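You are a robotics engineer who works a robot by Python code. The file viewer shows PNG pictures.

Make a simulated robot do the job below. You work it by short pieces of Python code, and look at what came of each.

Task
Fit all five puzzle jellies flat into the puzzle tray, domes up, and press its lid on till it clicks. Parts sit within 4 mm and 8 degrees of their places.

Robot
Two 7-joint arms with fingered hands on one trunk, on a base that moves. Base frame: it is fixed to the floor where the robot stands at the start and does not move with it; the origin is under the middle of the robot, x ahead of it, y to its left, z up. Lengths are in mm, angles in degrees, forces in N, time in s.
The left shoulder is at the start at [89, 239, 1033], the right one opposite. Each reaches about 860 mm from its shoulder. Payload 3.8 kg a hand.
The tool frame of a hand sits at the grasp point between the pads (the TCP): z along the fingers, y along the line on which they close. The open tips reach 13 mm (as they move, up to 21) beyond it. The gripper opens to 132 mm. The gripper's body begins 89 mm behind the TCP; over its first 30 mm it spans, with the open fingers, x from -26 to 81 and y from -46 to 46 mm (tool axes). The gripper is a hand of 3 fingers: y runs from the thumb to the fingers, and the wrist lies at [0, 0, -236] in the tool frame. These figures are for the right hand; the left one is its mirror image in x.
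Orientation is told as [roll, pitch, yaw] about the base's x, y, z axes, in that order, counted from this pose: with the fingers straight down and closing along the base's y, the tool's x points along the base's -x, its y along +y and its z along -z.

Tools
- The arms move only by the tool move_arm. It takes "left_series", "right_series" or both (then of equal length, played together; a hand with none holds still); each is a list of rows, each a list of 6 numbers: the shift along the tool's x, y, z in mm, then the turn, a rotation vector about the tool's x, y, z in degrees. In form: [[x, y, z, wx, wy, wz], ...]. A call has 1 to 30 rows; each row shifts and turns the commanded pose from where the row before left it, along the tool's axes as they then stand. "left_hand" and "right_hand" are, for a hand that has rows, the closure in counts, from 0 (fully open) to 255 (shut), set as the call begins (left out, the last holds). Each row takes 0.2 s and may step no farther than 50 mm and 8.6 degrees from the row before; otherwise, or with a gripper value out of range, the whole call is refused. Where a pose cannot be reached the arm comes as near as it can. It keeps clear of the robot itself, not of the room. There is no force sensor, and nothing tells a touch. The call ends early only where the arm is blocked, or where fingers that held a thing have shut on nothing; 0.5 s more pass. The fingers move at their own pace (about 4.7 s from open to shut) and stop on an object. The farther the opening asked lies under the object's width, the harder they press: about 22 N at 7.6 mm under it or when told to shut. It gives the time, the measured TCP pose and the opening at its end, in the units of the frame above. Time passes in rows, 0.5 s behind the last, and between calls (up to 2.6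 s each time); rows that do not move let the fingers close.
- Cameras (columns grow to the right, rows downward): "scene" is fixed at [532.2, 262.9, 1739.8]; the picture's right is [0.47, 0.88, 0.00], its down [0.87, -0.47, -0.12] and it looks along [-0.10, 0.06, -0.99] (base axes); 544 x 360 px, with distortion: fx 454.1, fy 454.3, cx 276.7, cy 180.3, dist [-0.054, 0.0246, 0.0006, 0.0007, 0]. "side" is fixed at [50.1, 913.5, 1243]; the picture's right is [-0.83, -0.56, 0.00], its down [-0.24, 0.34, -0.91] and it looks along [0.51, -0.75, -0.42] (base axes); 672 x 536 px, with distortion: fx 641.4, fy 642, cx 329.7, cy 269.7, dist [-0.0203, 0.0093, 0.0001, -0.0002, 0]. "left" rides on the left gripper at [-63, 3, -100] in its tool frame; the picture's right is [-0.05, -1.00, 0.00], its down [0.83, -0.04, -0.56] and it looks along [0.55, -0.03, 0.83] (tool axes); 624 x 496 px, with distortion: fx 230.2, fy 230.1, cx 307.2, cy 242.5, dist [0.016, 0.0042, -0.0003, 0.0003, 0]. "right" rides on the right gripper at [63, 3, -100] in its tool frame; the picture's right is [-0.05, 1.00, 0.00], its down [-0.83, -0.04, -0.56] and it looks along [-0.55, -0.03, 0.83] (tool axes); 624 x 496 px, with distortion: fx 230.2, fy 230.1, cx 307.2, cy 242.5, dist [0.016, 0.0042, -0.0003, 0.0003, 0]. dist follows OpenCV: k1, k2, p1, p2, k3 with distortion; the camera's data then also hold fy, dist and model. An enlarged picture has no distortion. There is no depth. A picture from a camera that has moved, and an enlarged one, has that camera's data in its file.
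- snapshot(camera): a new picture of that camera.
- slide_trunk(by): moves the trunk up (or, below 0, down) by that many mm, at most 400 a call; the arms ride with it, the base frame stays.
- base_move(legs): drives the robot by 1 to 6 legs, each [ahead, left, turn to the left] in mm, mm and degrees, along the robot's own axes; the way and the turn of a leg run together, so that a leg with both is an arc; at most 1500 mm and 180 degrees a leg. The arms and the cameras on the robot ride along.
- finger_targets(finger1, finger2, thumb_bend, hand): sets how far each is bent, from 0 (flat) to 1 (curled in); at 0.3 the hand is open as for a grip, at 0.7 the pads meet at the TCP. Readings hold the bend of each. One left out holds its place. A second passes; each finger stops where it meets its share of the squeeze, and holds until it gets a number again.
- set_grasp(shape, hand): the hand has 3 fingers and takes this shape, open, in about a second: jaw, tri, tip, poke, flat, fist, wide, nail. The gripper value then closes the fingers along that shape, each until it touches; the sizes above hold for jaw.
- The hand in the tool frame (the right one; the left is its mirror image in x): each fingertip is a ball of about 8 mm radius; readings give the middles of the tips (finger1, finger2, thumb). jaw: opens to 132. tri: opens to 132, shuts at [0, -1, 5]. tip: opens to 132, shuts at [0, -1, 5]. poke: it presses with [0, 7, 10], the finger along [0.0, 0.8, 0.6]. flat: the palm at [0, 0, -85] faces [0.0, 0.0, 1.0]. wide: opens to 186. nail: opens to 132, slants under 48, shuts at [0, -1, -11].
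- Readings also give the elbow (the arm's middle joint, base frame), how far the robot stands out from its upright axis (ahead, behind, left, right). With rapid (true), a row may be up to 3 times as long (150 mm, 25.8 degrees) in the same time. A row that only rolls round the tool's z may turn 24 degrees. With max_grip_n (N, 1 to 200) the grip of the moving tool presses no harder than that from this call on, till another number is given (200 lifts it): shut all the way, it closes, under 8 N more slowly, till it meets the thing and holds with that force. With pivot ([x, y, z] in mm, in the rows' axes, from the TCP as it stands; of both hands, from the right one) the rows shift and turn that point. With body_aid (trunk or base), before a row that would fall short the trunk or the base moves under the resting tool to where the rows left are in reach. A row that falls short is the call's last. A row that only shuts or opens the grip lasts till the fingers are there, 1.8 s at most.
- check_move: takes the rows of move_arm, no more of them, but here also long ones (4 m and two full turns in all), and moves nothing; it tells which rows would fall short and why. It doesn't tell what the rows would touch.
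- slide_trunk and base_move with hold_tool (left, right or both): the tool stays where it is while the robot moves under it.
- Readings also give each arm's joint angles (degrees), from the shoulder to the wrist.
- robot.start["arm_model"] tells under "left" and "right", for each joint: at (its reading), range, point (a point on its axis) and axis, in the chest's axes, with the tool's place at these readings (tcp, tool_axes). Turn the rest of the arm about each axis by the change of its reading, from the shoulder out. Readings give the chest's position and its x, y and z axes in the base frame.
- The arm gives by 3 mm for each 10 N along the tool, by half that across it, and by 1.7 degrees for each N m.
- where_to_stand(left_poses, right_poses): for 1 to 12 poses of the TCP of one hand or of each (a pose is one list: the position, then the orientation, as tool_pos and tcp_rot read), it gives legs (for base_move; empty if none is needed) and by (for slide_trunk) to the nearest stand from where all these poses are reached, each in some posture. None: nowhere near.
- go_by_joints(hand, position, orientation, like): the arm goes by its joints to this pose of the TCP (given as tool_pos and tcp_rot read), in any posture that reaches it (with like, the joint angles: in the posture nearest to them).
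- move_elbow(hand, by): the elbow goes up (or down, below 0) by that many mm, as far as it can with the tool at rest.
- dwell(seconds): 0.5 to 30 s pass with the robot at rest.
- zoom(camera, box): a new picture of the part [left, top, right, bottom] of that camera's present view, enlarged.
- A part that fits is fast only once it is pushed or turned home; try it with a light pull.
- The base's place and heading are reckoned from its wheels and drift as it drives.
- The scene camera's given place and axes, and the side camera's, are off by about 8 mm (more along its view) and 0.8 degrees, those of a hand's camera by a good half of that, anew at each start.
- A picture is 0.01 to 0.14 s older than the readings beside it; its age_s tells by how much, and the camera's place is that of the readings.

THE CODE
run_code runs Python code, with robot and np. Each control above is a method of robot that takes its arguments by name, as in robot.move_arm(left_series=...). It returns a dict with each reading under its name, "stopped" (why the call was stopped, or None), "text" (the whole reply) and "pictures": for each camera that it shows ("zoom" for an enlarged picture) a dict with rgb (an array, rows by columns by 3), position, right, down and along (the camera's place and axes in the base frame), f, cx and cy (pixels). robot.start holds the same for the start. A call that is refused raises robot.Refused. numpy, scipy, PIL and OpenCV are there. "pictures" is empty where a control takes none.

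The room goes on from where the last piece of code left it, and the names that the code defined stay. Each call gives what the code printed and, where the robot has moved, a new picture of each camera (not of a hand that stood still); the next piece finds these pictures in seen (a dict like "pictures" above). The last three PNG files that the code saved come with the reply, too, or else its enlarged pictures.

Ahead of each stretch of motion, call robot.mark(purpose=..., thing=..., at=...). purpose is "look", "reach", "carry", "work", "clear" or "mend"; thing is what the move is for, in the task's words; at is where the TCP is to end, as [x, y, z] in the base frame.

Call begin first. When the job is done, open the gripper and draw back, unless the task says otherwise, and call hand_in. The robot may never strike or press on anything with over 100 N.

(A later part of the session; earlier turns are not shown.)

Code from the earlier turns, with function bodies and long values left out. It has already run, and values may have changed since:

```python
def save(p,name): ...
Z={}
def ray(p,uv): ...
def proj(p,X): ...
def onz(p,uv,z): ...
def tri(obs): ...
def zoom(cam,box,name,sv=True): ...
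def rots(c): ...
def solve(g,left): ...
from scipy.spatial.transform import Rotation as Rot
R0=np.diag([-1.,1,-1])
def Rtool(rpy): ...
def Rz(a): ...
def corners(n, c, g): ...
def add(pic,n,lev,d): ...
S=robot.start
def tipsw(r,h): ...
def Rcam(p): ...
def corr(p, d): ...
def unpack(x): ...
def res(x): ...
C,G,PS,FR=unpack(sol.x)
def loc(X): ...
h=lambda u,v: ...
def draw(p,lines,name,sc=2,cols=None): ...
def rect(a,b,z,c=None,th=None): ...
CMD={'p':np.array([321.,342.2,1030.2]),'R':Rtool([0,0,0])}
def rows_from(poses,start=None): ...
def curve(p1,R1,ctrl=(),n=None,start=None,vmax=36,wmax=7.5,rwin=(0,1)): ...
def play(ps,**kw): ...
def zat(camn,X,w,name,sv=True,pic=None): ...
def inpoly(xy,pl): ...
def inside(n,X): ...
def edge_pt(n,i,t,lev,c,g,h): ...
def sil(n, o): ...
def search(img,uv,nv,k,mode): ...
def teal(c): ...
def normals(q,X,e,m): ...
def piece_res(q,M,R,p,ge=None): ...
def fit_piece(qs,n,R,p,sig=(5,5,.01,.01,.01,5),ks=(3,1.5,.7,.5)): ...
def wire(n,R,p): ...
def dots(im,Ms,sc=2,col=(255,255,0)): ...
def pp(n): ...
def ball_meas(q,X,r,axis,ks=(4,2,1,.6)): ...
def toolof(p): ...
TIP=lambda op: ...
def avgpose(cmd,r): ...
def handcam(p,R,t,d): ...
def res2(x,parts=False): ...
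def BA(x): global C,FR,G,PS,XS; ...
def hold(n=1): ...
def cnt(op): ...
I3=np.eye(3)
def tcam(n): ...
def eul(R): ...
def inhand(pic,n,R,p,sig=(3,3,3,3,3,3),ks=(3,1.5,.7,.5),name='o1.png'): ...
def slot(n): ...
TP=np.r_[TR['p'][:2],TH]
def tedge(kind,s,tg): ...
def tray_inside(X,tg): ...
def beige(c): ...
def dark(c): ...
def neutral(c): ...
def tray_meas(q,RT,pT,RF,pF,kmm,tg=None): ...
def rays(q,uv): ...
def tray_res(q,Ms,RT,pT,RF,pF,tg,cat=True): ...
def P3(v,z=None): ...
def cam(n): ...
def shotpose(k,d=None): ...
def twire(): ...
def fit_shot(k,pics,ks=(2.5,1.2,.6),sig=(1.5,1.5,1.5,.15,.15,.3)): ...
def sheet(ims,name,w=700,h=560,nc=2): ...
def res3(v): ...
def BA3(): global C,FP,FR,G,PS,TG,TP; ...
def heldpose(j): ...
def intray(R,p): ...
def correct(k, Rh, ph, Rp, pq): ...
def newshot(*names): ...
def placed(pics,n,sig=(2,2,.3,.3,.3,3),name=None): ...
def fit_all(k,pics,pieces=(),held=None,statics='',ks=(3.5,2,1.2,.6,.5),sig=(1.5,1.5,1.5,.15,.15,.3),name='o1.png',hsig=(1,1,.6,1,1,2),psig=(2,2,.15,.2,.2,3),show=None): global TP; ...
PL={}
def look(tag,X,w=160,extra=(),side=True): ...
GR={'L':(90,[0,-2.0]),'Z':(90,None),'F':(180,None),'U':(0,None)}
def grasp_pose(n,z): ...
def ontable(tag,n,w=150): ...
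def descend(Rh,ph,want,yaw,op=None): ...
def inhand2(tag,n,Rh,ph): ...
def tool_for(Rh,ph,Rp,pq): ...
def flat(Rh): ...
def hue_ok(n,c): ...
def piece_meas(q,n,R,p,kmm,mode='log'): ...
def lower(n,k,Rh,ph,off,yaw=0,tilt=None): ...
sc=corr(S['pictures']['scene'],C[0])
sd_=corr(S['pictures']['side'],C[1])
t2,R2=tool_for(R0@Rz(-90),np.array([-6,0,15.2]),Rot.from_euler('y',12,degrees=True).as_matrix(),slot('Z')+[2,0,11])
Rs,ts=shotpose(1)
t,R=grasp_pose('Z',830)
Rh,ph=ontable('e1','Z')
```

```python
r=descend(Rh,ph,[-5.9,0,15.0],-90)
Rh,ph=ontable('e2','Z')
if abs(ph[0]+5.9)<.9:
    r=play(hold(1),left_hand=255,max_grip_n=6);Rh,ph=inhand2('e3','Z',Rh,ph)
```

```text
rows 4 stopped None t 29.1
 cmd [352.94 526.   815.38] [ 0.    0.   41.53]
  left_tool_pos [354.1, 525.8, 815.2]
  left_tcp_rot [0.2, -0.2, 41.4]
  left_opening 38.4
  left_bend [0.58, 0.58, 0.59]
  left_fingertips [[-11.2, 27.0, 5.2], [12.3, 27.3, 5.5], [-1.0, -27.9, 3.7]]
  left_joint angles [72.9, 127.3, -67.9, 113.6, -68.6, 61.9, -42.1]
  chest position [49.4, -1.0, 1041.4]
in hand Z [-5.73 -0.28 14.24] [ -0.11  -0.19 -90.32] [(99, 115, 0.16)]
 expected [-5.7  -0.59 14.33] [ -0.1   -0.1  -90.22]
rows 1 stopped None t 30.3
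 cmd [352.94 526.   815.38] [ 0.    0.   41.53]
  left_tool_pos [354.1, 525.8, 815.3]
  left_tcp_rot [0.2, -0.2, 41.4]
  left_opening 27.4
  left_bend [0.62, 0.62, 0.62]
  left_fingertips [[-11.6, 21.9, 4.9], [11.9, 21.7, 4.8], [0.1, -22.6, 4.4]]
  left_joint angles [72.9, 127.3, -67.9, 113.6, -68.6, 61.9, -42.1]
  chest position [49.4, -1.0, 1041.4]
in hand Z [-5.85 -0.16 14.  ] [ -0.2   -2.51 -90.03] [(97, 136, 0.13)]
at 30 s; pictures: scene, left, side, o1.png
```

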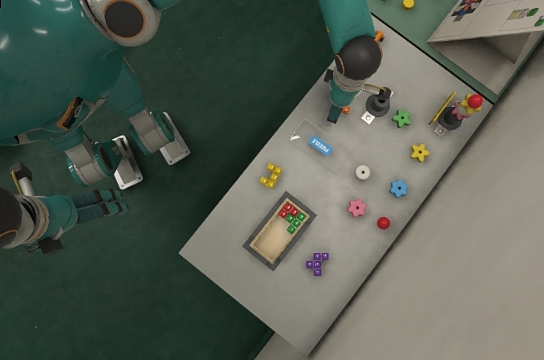

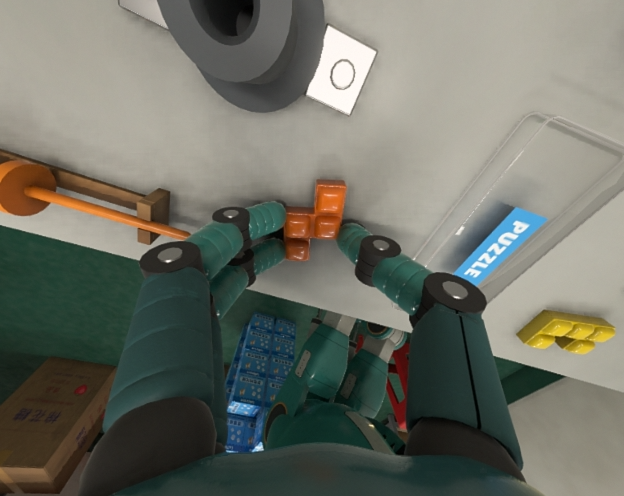

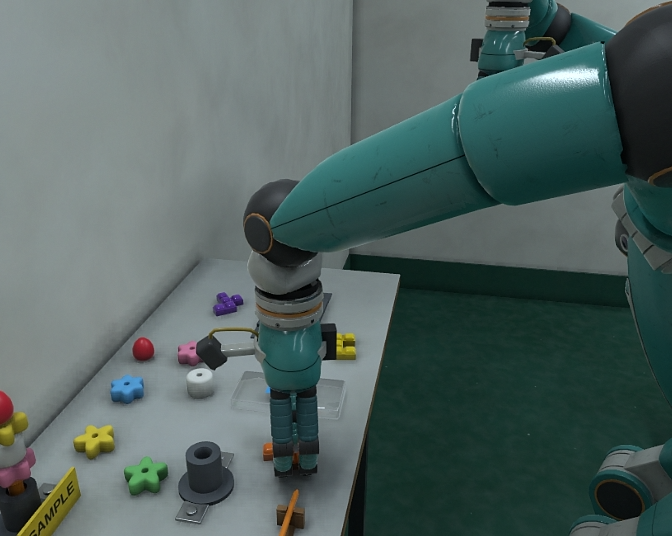

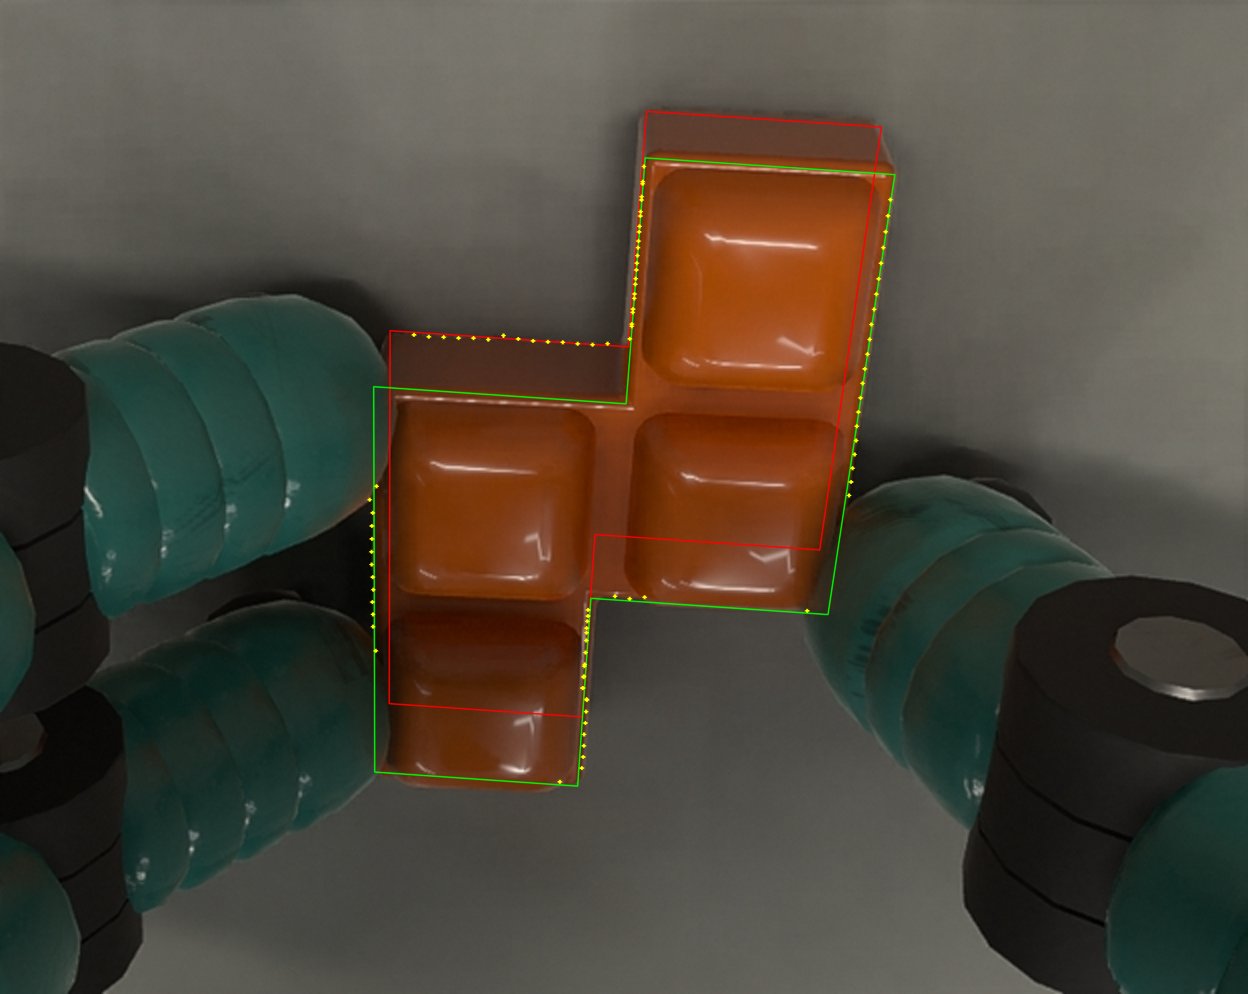

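```python
Rh=flat(Rh);ph=np.array([-5.7,-.1,14.4]);Ry=lambda a:Rot.from_euler('y',a,degrees=True).as_matrix()
t,R=tool_for(Rh,ph,Ry(12),slot('Z')+[1.5,-.5,21])
robot.mark(purpose='carry',thing='orange puzzle jelly',at=list(map(float,t-[0,0,10])))
r=play(curve(t,R,ctrl=[CMD['p']+[0,0,50],CMD['p']+[0,0,65],t+[0,0,50]],vmax=32,rwin=(.15,.95)))
RT,pT=P3(TP);OCC={'Z':(Ry(12),slot('Z')+[2,0,22])}
k,nm=look('e4',CMD['p']+CMD['R']@[-6,0,10],130,extra=[(pT+RT@[35,0,8],200),(pT+RT@[-45,0,8],170)])
Rh,ph=fit_all(k,nm,'TL',held=('Z',Rh,ph),hsig=(1,1,.3,.3,.3,2))
```

```text
rows 15 stopped None t 33.6
 cmd [526.45 289.29 836.07] [12.   -0.01 23.38]
  left_tool_pos [528.7, 288.9, 835.6]
  left_tcp_rot [12.0, -0.3, 23.3]
  left_opening 27.4
  left_bend [0.62, 0.62, 0.62]
  left_fingertips [[-11.6, 21.9, 4.9], [11.9, 21.7, 4.8], [0.1, -22.6, 4.4]]
  left_joint angles [102.7, 71.6, -64.2, 97.8, -91.4, 103.8, -16.9]
  chest position [49.4, -1.0, 1041.5]
shot [ 0.67  0.54  0.84 -0.09  0.03 -0.11] actual-cmd [1.79 0.34 0.6 ] tray in fixture [0.08 0.  ] 0.09 rms 0.42 985
  T [-1.74  1.3   3.88] [-0.02  0.03 -1.25] [27, 4, 21, 42]
  L [-0.03  2.13  3.79] [0.   0.01 0.28] [0, 5, 0, 1]
  Z [ 1.97  1.48 21.7 ] [-0.04 12.05  0.42] [71, 15, 72, 61]
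  in hand [-5.88 -0.14 14.29] [ -0.24   0.13 -89.46]
at 34 s; pictures: scene, left, side, o1.png
```

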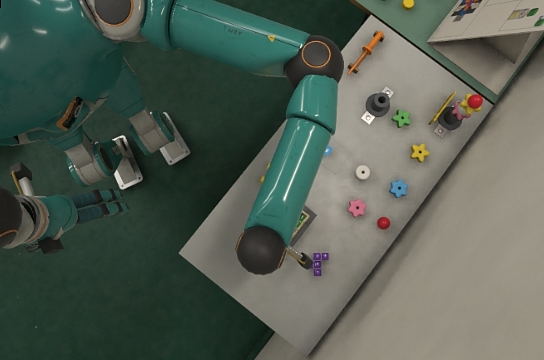

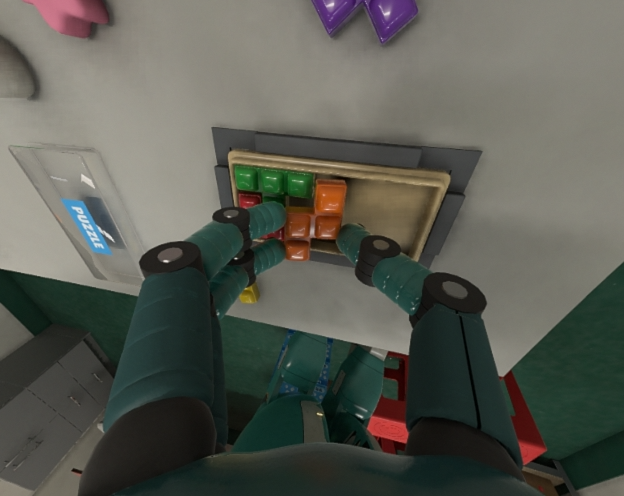

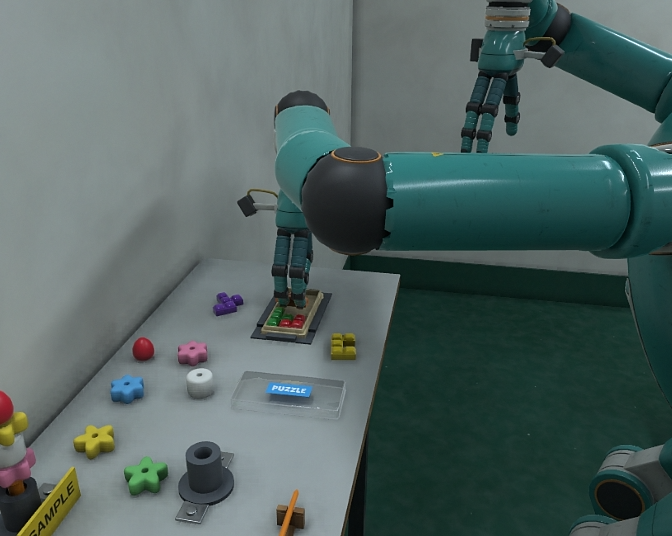

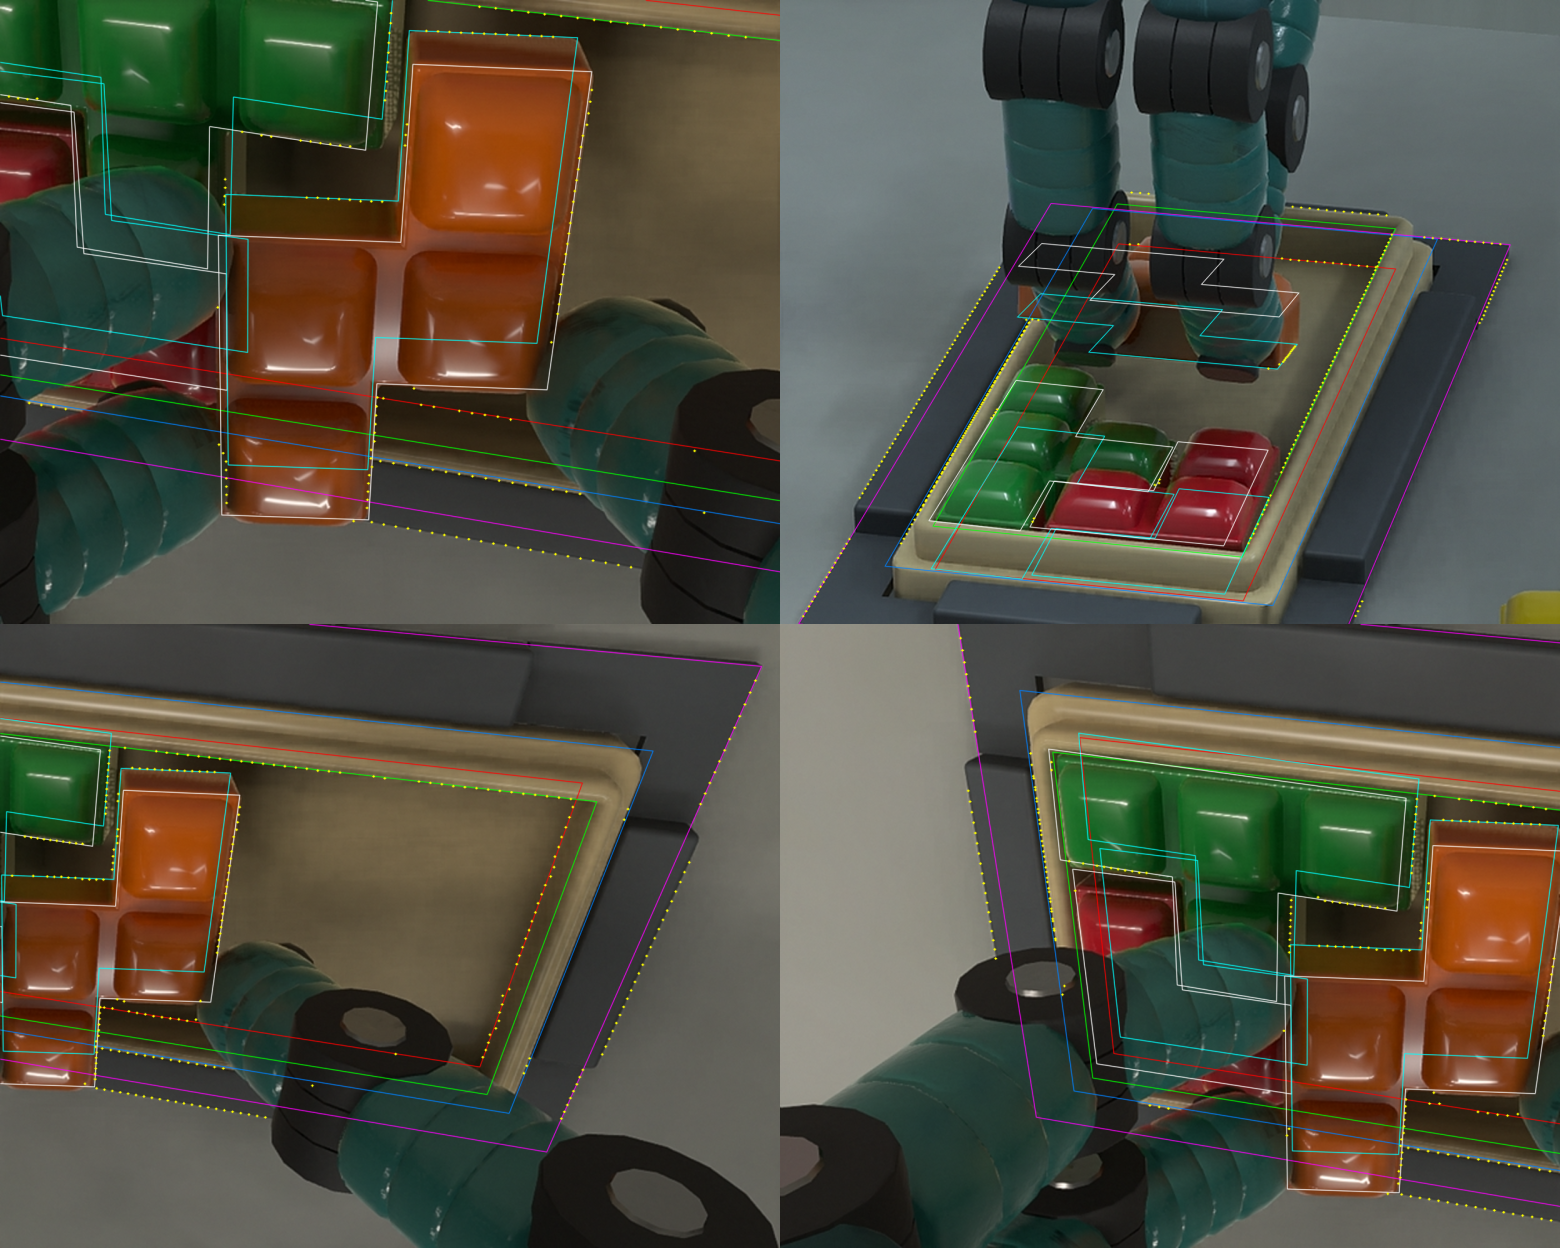

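```python
PL['T']=(Rz(.3),slot('T')+[-.2,1.0,3.8]);PL['L']=(Rz(2.46),slot('L')+[.62,.03,3.8])
r=lower('Z',k,Rh,ph,[1.7,.15,11.6],tilt=(0,13))
OCC={'Z':(Ry(13),slot('Z')+[1.7,0,11.6])}
k,nm=look('e5',CMD['p']+CMD['R']@[-6,0,10],130,extra=[(pT+RT@[35,0,8],220),(pT+RT@[-45,0,8],170)])
Rh,ph=fit_all(k,nm,'',held=('Z',Rh,ph),hsig=(1,1,.3,.3,.3,2),show=2);save(Z['d_e5'],'o2.png')
```

```text
rows 3 stopped None t 34.7
 cmd [525.18 288.83 825.92] [12.95 -0.04 22.96]
  left_tool_pos [526.2, 288.3, 826.3]
  left_tcp_rot [13.0, 0.1, 22.8]
  left_opening 27.4
  left_bend [0.62, 0.62, 0.62]
  left_fingertips [[-11.6, 21.9, 4.9], [11.9, 21.7, 4.8], [0.1, -22.6, 4.4]]
  left_joint angles [102.1, 70.7, -64.9, 97.7, -92.2, 103.7, -17.0]
  chest position [49.5, -1.1, 1041.5]
shot [ 1.03 -0.17  1.06 -0.    0.06 -0.13] actual-cmd [ 1.54 -0.43  1.25] tray in fixture [ 0.08 -0.03] 0.05 rms 0.36 777
  Z [ 2.37  2.48 12.3 ] [-0.14 13.15 -0.16] [50, 7, 58, 30]
  in hand [-8.77 -0.19 14.21] [ -0.15   0.16 -89.54]
at 35 s; pictures: scene, left, side, o1.png, o2.png
```

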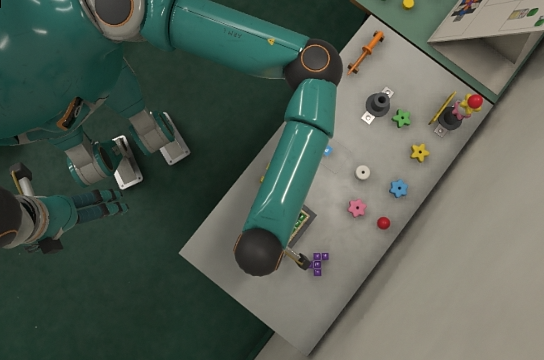

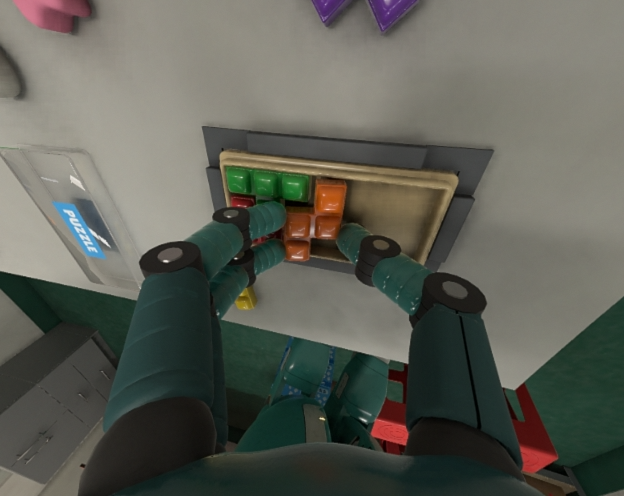

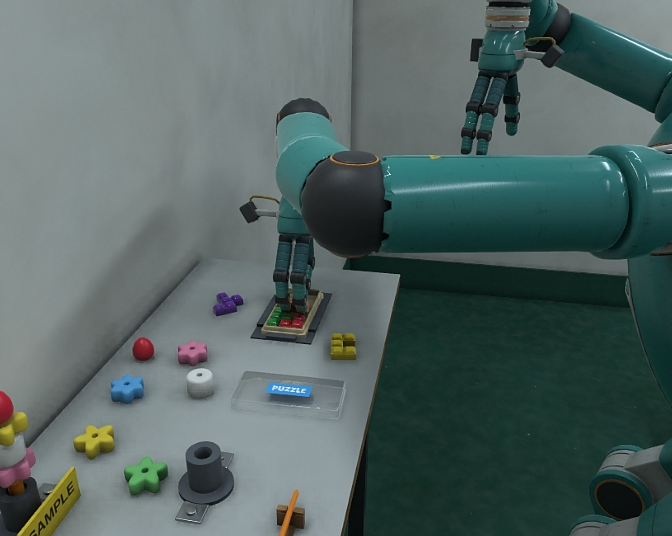

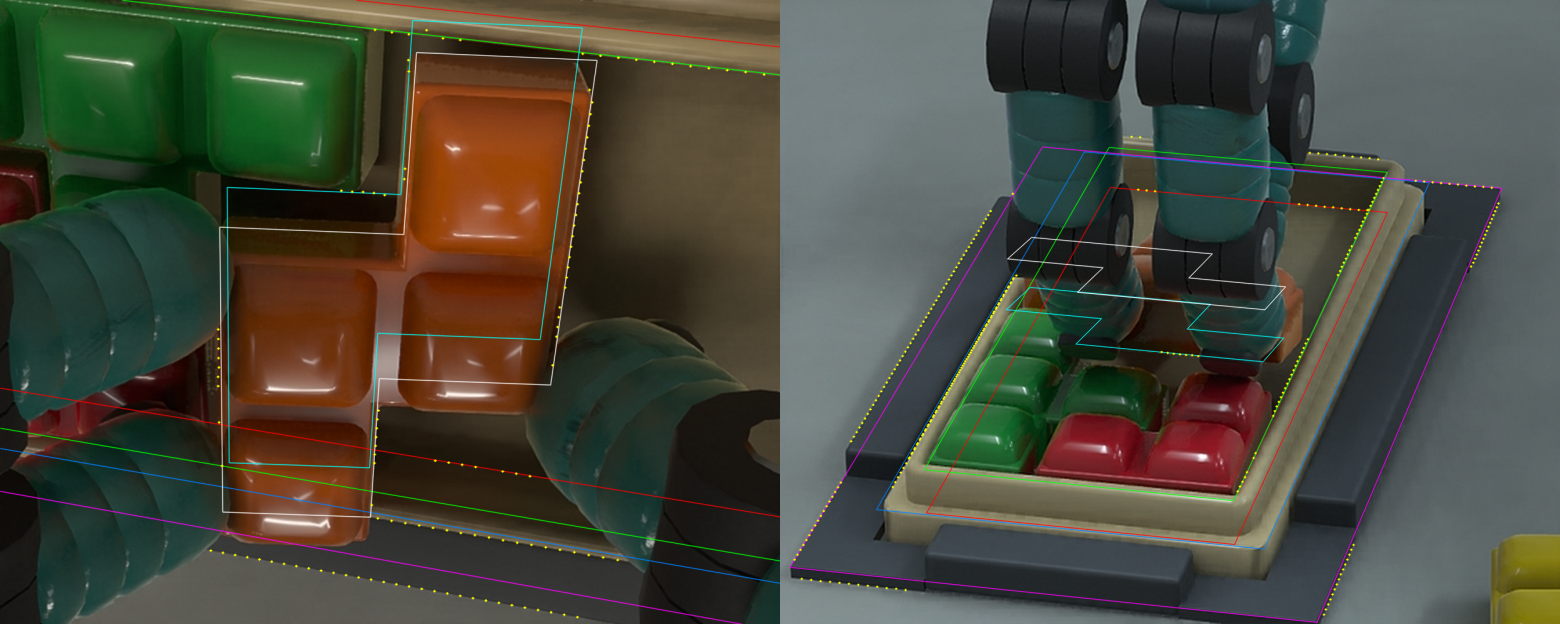

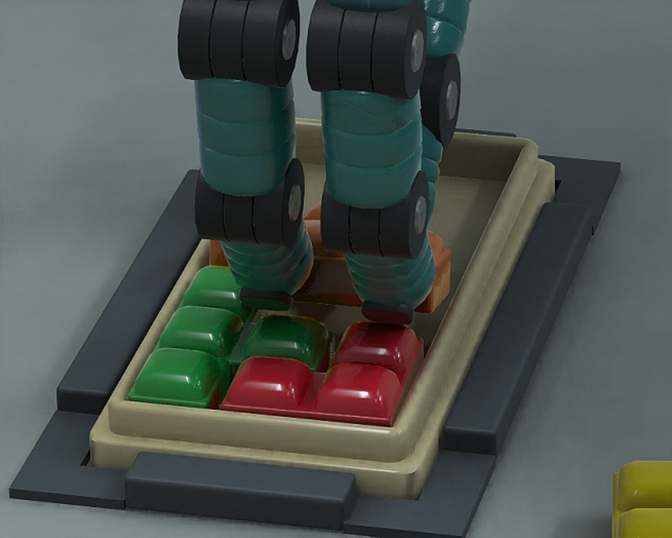

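```python
r=play([(CMD['p']+RT@[-.5,.6,-.6],CMD['R'].copy())])
robot.mark(purpose='clear',thing='orange puzzle jelly',at=list(map(float,CMD['p'])))
r=play(hold(1),left_hand=cnt(35))
OCC={};PL['Z']=(I3,slot('Z')+[1.6,0,3.8])
k,nm=look('e6',CMD['p']+CMD['R']@[-6,0,14],140,extra=[(pT+RT@[35,0,8],220),(pT+RT@[-45,0,8],170)])
fit_all(k,nm,'Z',show=2);save(Z['l_e6'],'o2.png')
```

```text
rows 1 stopped None t 35.3
 cmd [525.53 289.52 825.32] [12.95 -0.04 22.96]
  left_tool_pos [526.3, 289.2, 825.2]
  left_tcp_rot [12.9, 0.1, 22.9]
  left_opening 27.5
  left_bend [0.62, 0.62, 0.62]
  left_fingertips [[-11.6, 21.9, 4.9], [11.9, 21.7, 4.8], [0.1, -22.6, 4.4]]
  left_joint angles [101.9, 70.9, -64.9, 97.7, -92.3, 103.5, -17.0]
  chest position [49.4, -1.0, 1041.5]
rows 1 stopped None t 36.7
 cmd [525.53 289.52 825.32] [12.95 -0.04 22.96]
  left_tool_pos [524.8, 291.3, 826.2]
  left_tcp_rot [13.0, 0.0, 22.9]
  left_opening 34.7
  left_bend [0.59, 0.59, 0.6]
  left_fingertips [[-12.0, 26.3, 5.9], [11.4, 26.1, 4.8], [-0.3, -25.8, 4.3]]
  left_joint angles [101.9, 71.0, -64.8, 97.9, -92.3, 103.5, -16.9]
  chest position [49.4, -1.0, 1041.5]
shot [ 1.03 -0.51  0.31 -0.05  0.   -0.18] actual-cmd [0.67 0.38 0.75] tray in fixture [-0.58 -0.  ] 0.04 rms 0.32 823
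  Z [1.53 0.34 3.8 ] [0.01 0.1  0.74] [42, 4, 45, 25]
at 37 s; pictures: scene, left, side, o1.png, o2.png
```

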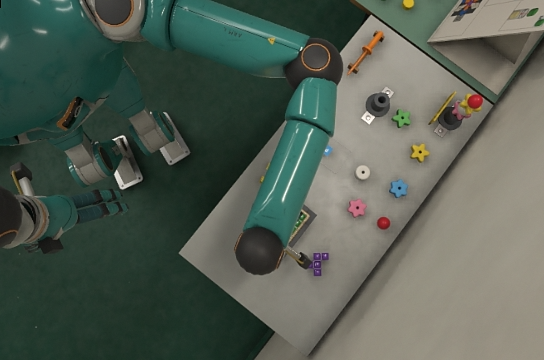

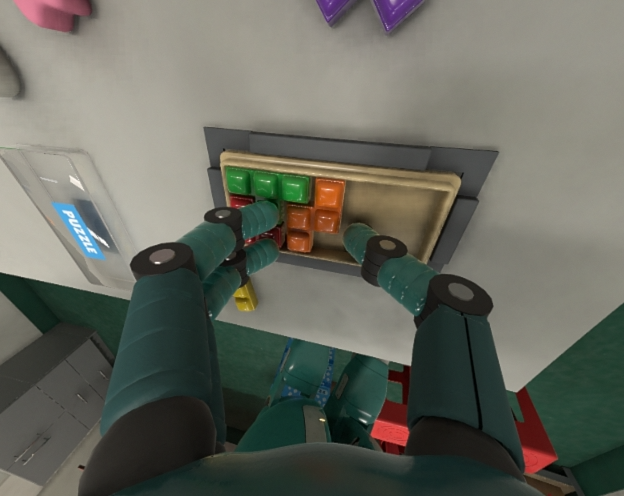

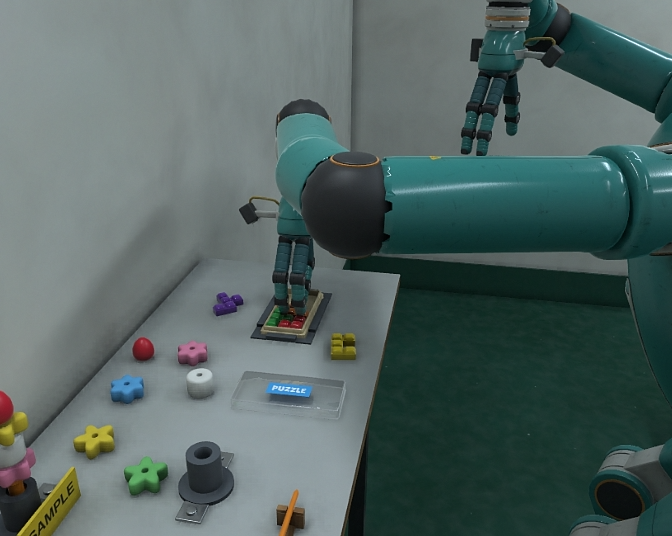

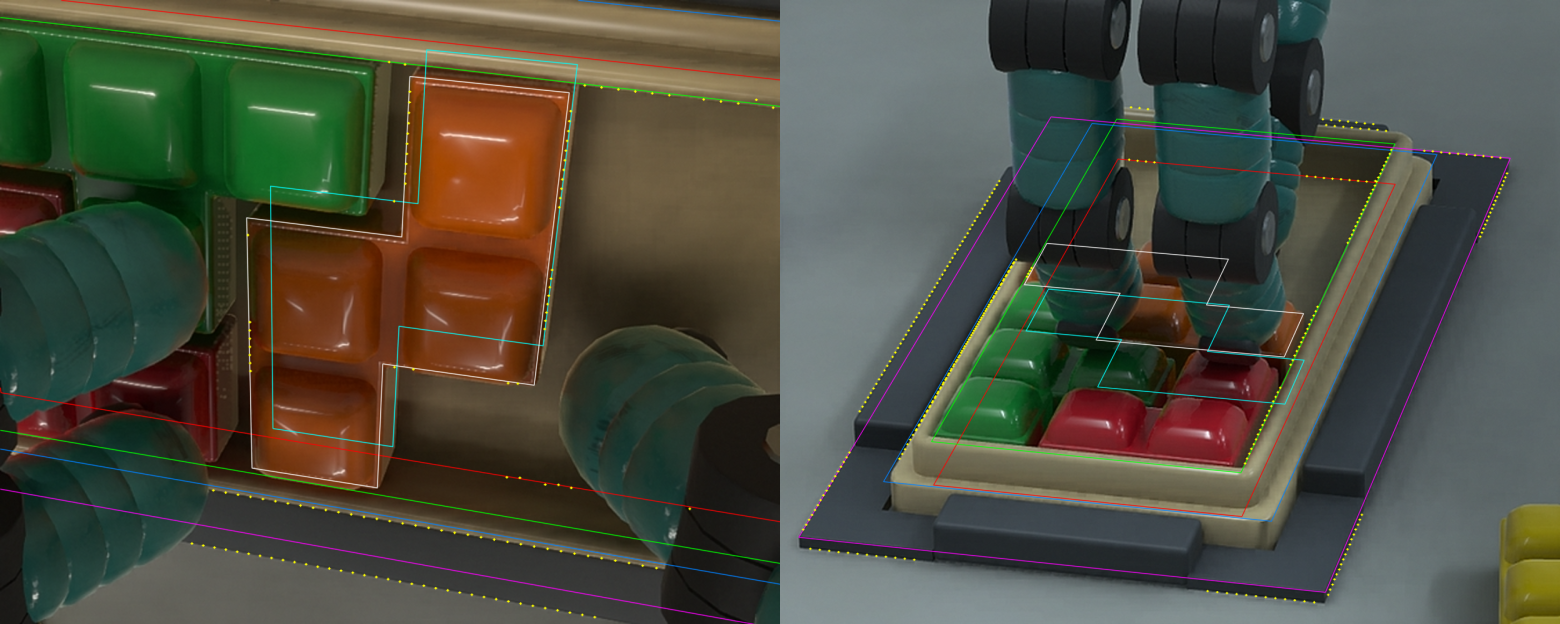

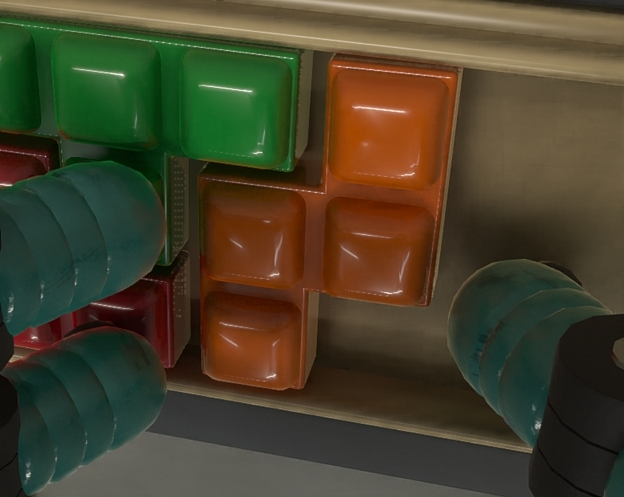

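```python
Rs,ts=shotpose(k);RT,pT=P3(TP)
tips=(ts+TIP(35)@Rs.T-pT)@RT;print(tips)
face=-0.68+1.53;gap=tips[2,0]-7.6-face;print('gap',gap)
p0=CMD['p'].copy();R=CMD['R'].copy();d=gap+3.0
robot.mark(purpose='work',thing='orange puzzle jelly',at=list(map(float,p0+RT@[-d,4,2.2])))
r=play([(p0+RT@[-.5,1,2.2],R),(p0+RT@[-gap+.5,4,2.2],R),(p0+RT@[-gap-1.5,4,2.2],R),(p0+RT@[-d,4,2.2],R)])
PL['Z']=(I3,slot('Z')+[-1,.3,3.8])
k,nm=look('e7',CMD['p']+CMD['R']@[-3,0,14],140,extra=[(pT+RT@[35,0,8],220),(pT+RT@[-45,0,8],170)])
fit_all(k,nm,'Z',show=2);save(Z['l_e7'],'o2.png')
```

```text
[[-29.46   6.05  26.03]
 [-29.7  -17.95  26.03]
 [ 20.98  -6.46  15.25]]
gap 12.534937439022091
rows 4 stopped None t 38.0
 cmd [523.05 305.37 827.52] [12.95 -0.04 22.96]
  left_tool_pos [524.1, 302.9, 829.0]
  left_tcp_rot [12.7, 0.0, 22.8]
  left_opening 37.8
  left_bend [0.59, 0.59, 0.58]
  left_fingertips [[-12.0, 26.3, 5.9], [11.4, 26.1, 4.8], [-0.1, -29.3, 4.2]]
  left_joint angles [101.3, 73.2, -64.3, 98.3, -92.0, 103.1, -18.8]
  chest position [49.4, -1.4, 1041.5]
shot [ 1.4  -0.4   1.16 -0.08 -0.02 -0.17] actual-cmd [ 1.93 -1.63  1.9 ] tray in fixture [-0.62  0.04] 0.01 rms 0.31 824
  Z [-2.06  1.04  3.81] [-0.01  0.03 -1.71] [33, 0, 27, 23]
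at 38 s; pictures: scene, left, side, o1.png, o2.png
```

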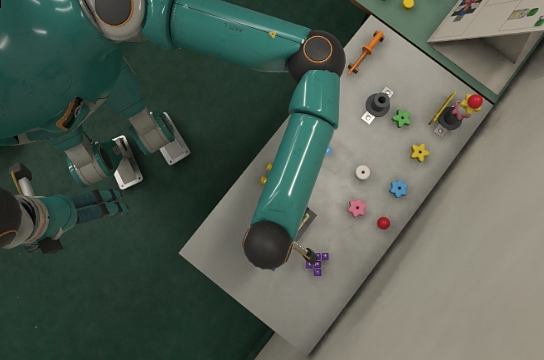

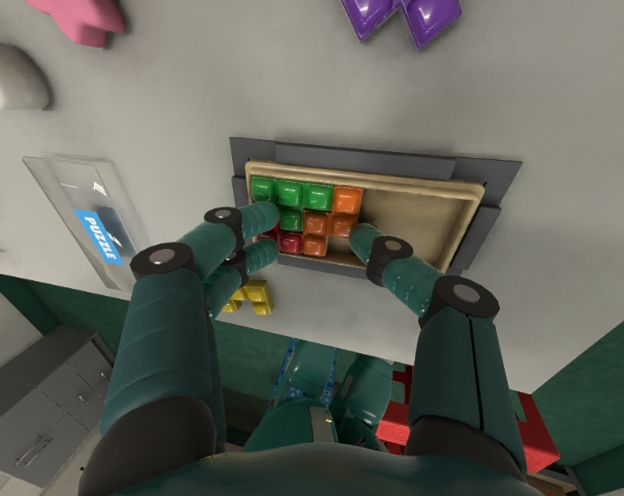

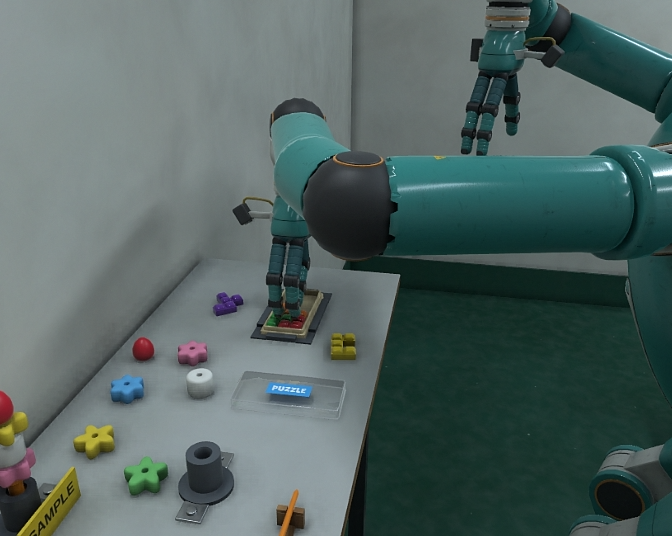

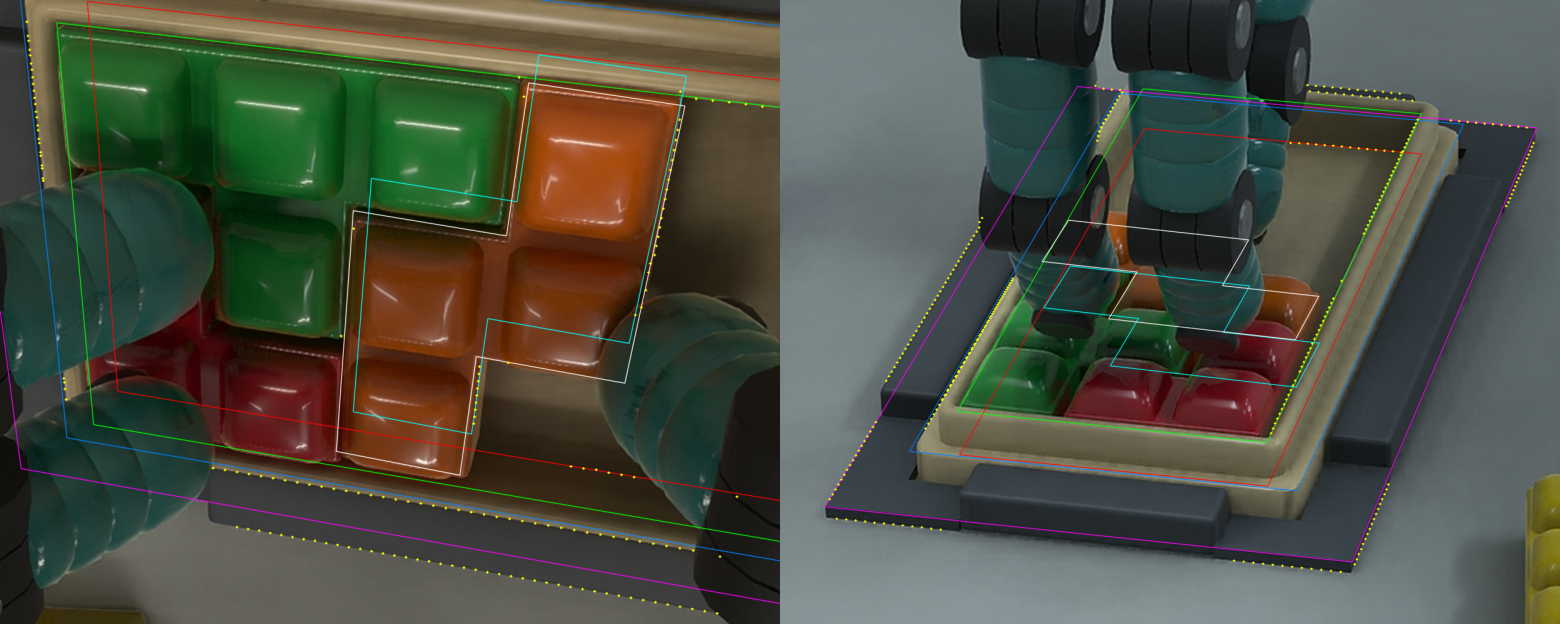

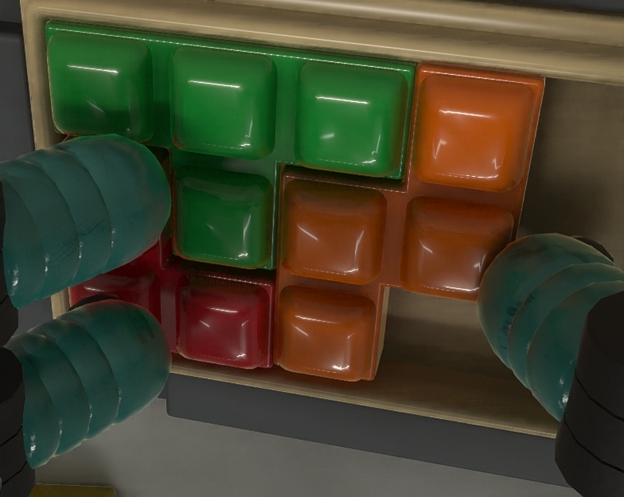

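```python
GR['F']=(180,[-6.,0]);t,R=grasp_pose('F',830)
robot.mark(purpose='clear',thing='orange puzzle jelly',at=list(map(float,CMD['p']+RT@[7,0,1])))
r=play([(CMD['p']+RT@[7,0,1],CMD['R'].copy())])
robot.mark(purpose='reach',thing='purple puzzle jelly',at=[float(t[0]),float(t[1]),815.5])
r=play(curve(t,R,ctrl=[CMD['p']+RT@[3,0,40],CMD['p']+[0,0,45],t+[0,0,40]],n=9,vmax=26,rwin=(.12,.95)),left_hand=cnt(55))
Rh,ph=ontable('f1','F');zat('side',pT+[0,0,10],100,'d_f1');
```

```text
rows 1 stopped None t 38.6
 cmd [525.82 298.94 828.52] [12.95 -0.04 22.96]
  left_tool_pos [526.0, 299.9, 828.2]
  left_tcp_rot [12.9, 0.1, 22.8]
  left_opening 35.1
  left_bend [0.59, 0.59, 0.6]
  left_fingertips [[-12.0, 26.3, 5.9], [11.4, 26.1, 4.8], [-0.2, -25.1, 3.3]]
  left_joint angles [101.7, 72.2, -64.4, 97.6, -92.2, 103.6, -18.4]
  chest position [49.5, -1.0, 1041.5]
rows 10 stopped None t 40.9
 cmd [633.15 328.14 830.  ] [ 0.    0.   62.28]
  left_tool_pos [632.8, 329.8, 830.2]
  left_tcp_rot [0.0, 0.1, 62.3]
  left_opening 55.1
  left_bend [0.53, 0.54, 0.53]
  left_fingertips [[-12.4, 34.3, 5.0], [11.2, 34.9, 5.2], [0.8, -35.8, 4.2]]
  left_joint angles [105.1, 66.6, -66.0, 68.1, -89.6, 92.8, -2.0]
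  chest position [49.5, -1.0, 1041.3]
in hand F [ 6.5   0.79 29.38] [ -0.     0.06 179.82] [(123, 153, 0.18)]
 expected [ 6.63 -0.54 29.14] [ -0.     0.05 179.99]
at 41 s; pictures: scene, left, side, o1.png, d_f1.png
```

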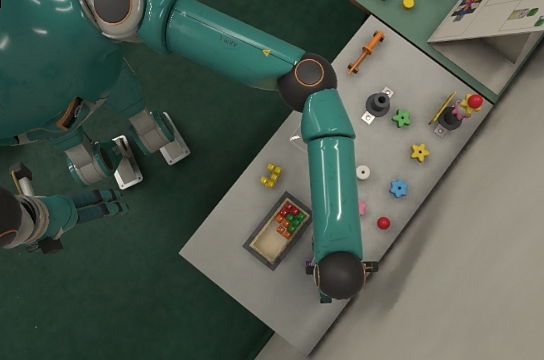

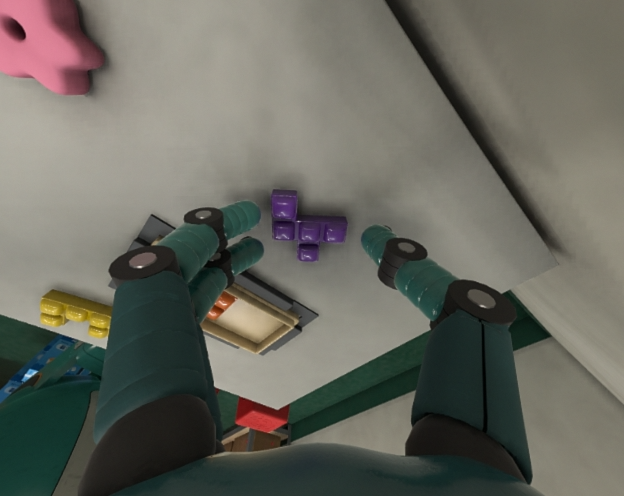

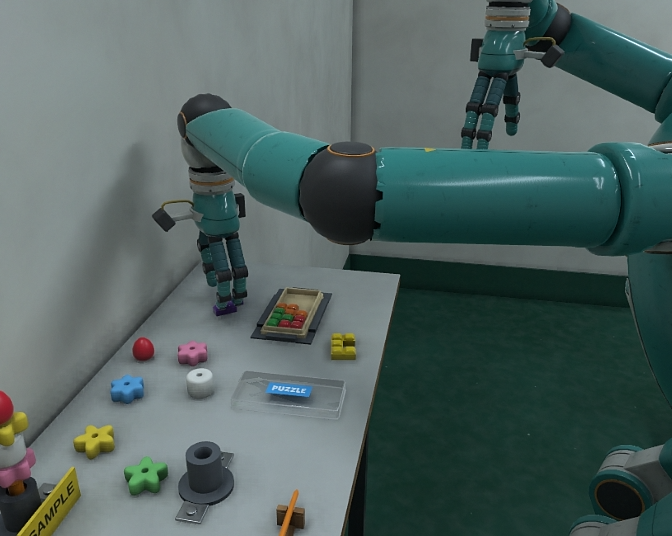

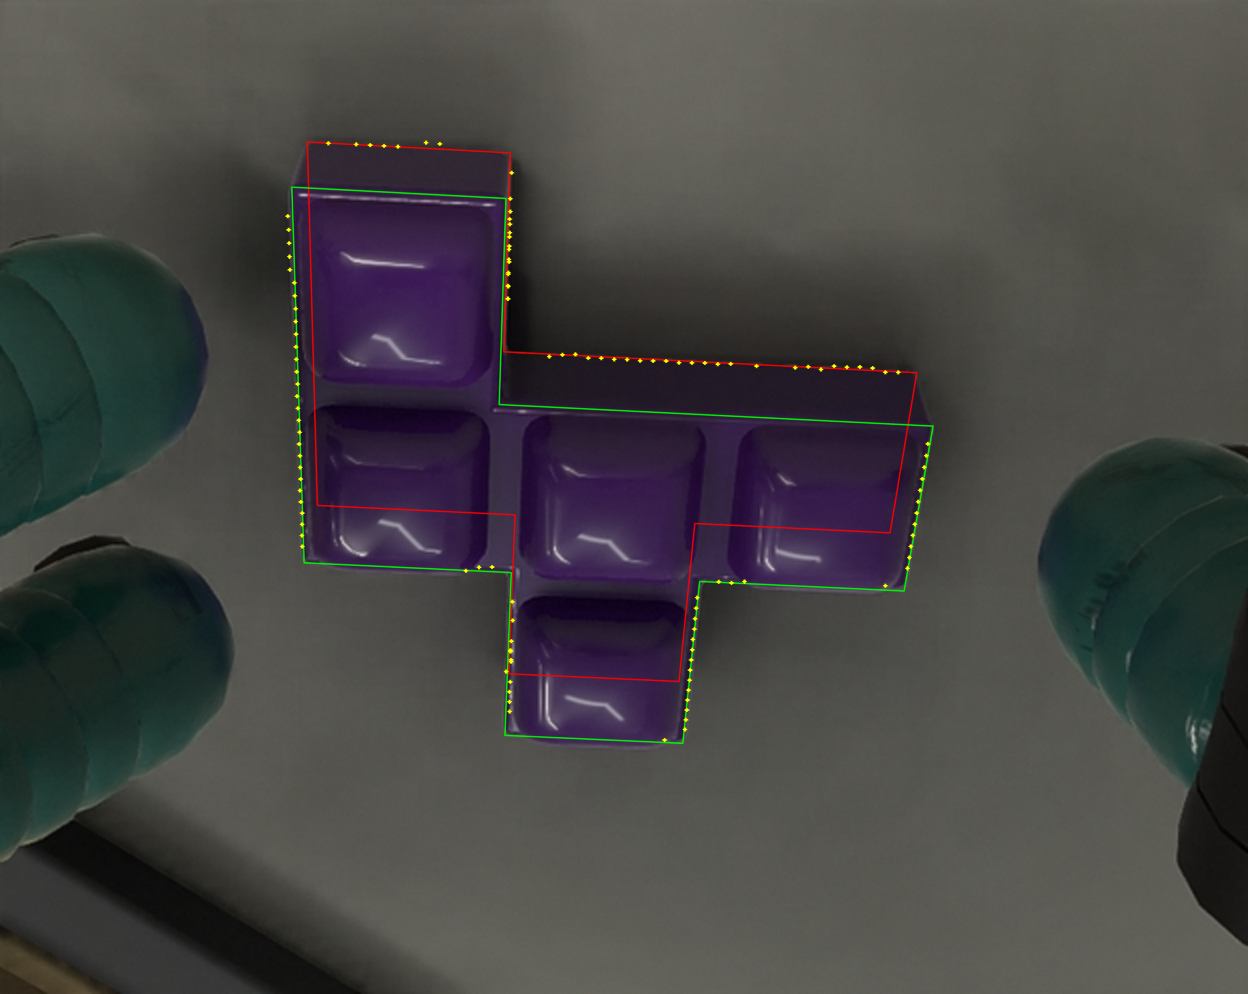

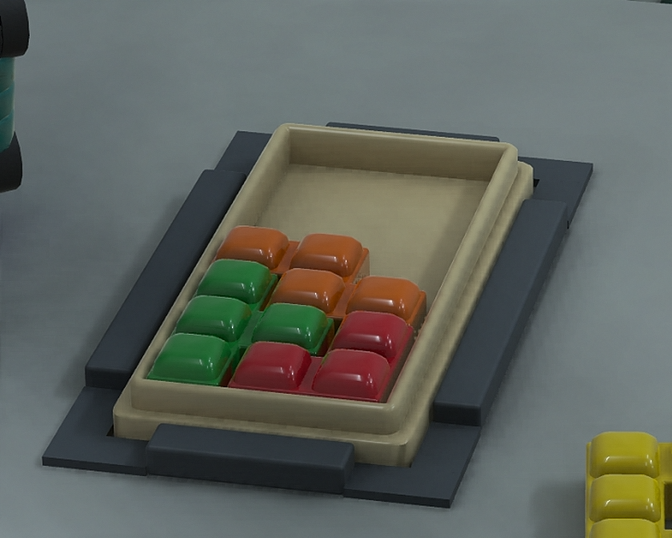

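```python
r=descend(Rh,ph,[6.1,0,15.1],180)
Rh,ph=ontable('f2','F')
if abs(ph[0]-6.1)<.9:
    r=play(hold(1),left_hand=255,max_grip_n=6);Rh,ph=inhand2('f3','F',Rh,ph)
```

```text
rows 4 stopped None t 41.9
 cmd [632.27 328.15 815.72] [ 0.   0.  62.1]
  left_tool_pos [634.0, 328.6, 815.8]
  left_tcp_rot [-0.1, 0.1, 62.3]
  left_opening 55.1
  left_bend [0.53, 0.54, 0.53]
  left_fingertips [[-12.4, 34.3, 5.0], [11.2, 34.9, 5.2], [0.8, -35.8, 4.2]]
  left_joint angles [103.7, 66.4, -66.2, 68.5, -90.0, 91.3, -1.9]
  chest position [49.4, -1.0, 1041.3]
in hand F [ 6.83 -0.05 15.09] [ -0.05   0.06 179.83] [(114, 149, 0.17)]
 expected [ 6.19 -0.13 14.8 ] [  -0.05    0.05 -179.92]
rows 1 stopped None t 43.3
 cmd [632.27 328.15 815.72] [ 0.   0.  62.1]
  left_tool_pos [634.1, 328.5, 816.3]
  left_tcp_rot [-0.1, 0.1, 62.3]
  left_opening 42.6
  left_bend [0.57, 0.57, 0.57]
  left_fingertips [[-11.9, 29.0, 5.6], [12.5, 29.1, 5.2], [0.4, -30.3, 3.8]]
  left_joint angles [103.7, 66.4, -66.1, 68.5, -90.0, 91.2, -1.9]
  chest position [49.4, -1.0, 1041.3]
in hand F [ 6.53 -0.81 15.3 ] [  -0.84    0.17 -180.  ] [(91, 149, 0.19)]
at 43 s; pictures: scene, left, side, o1.png
```

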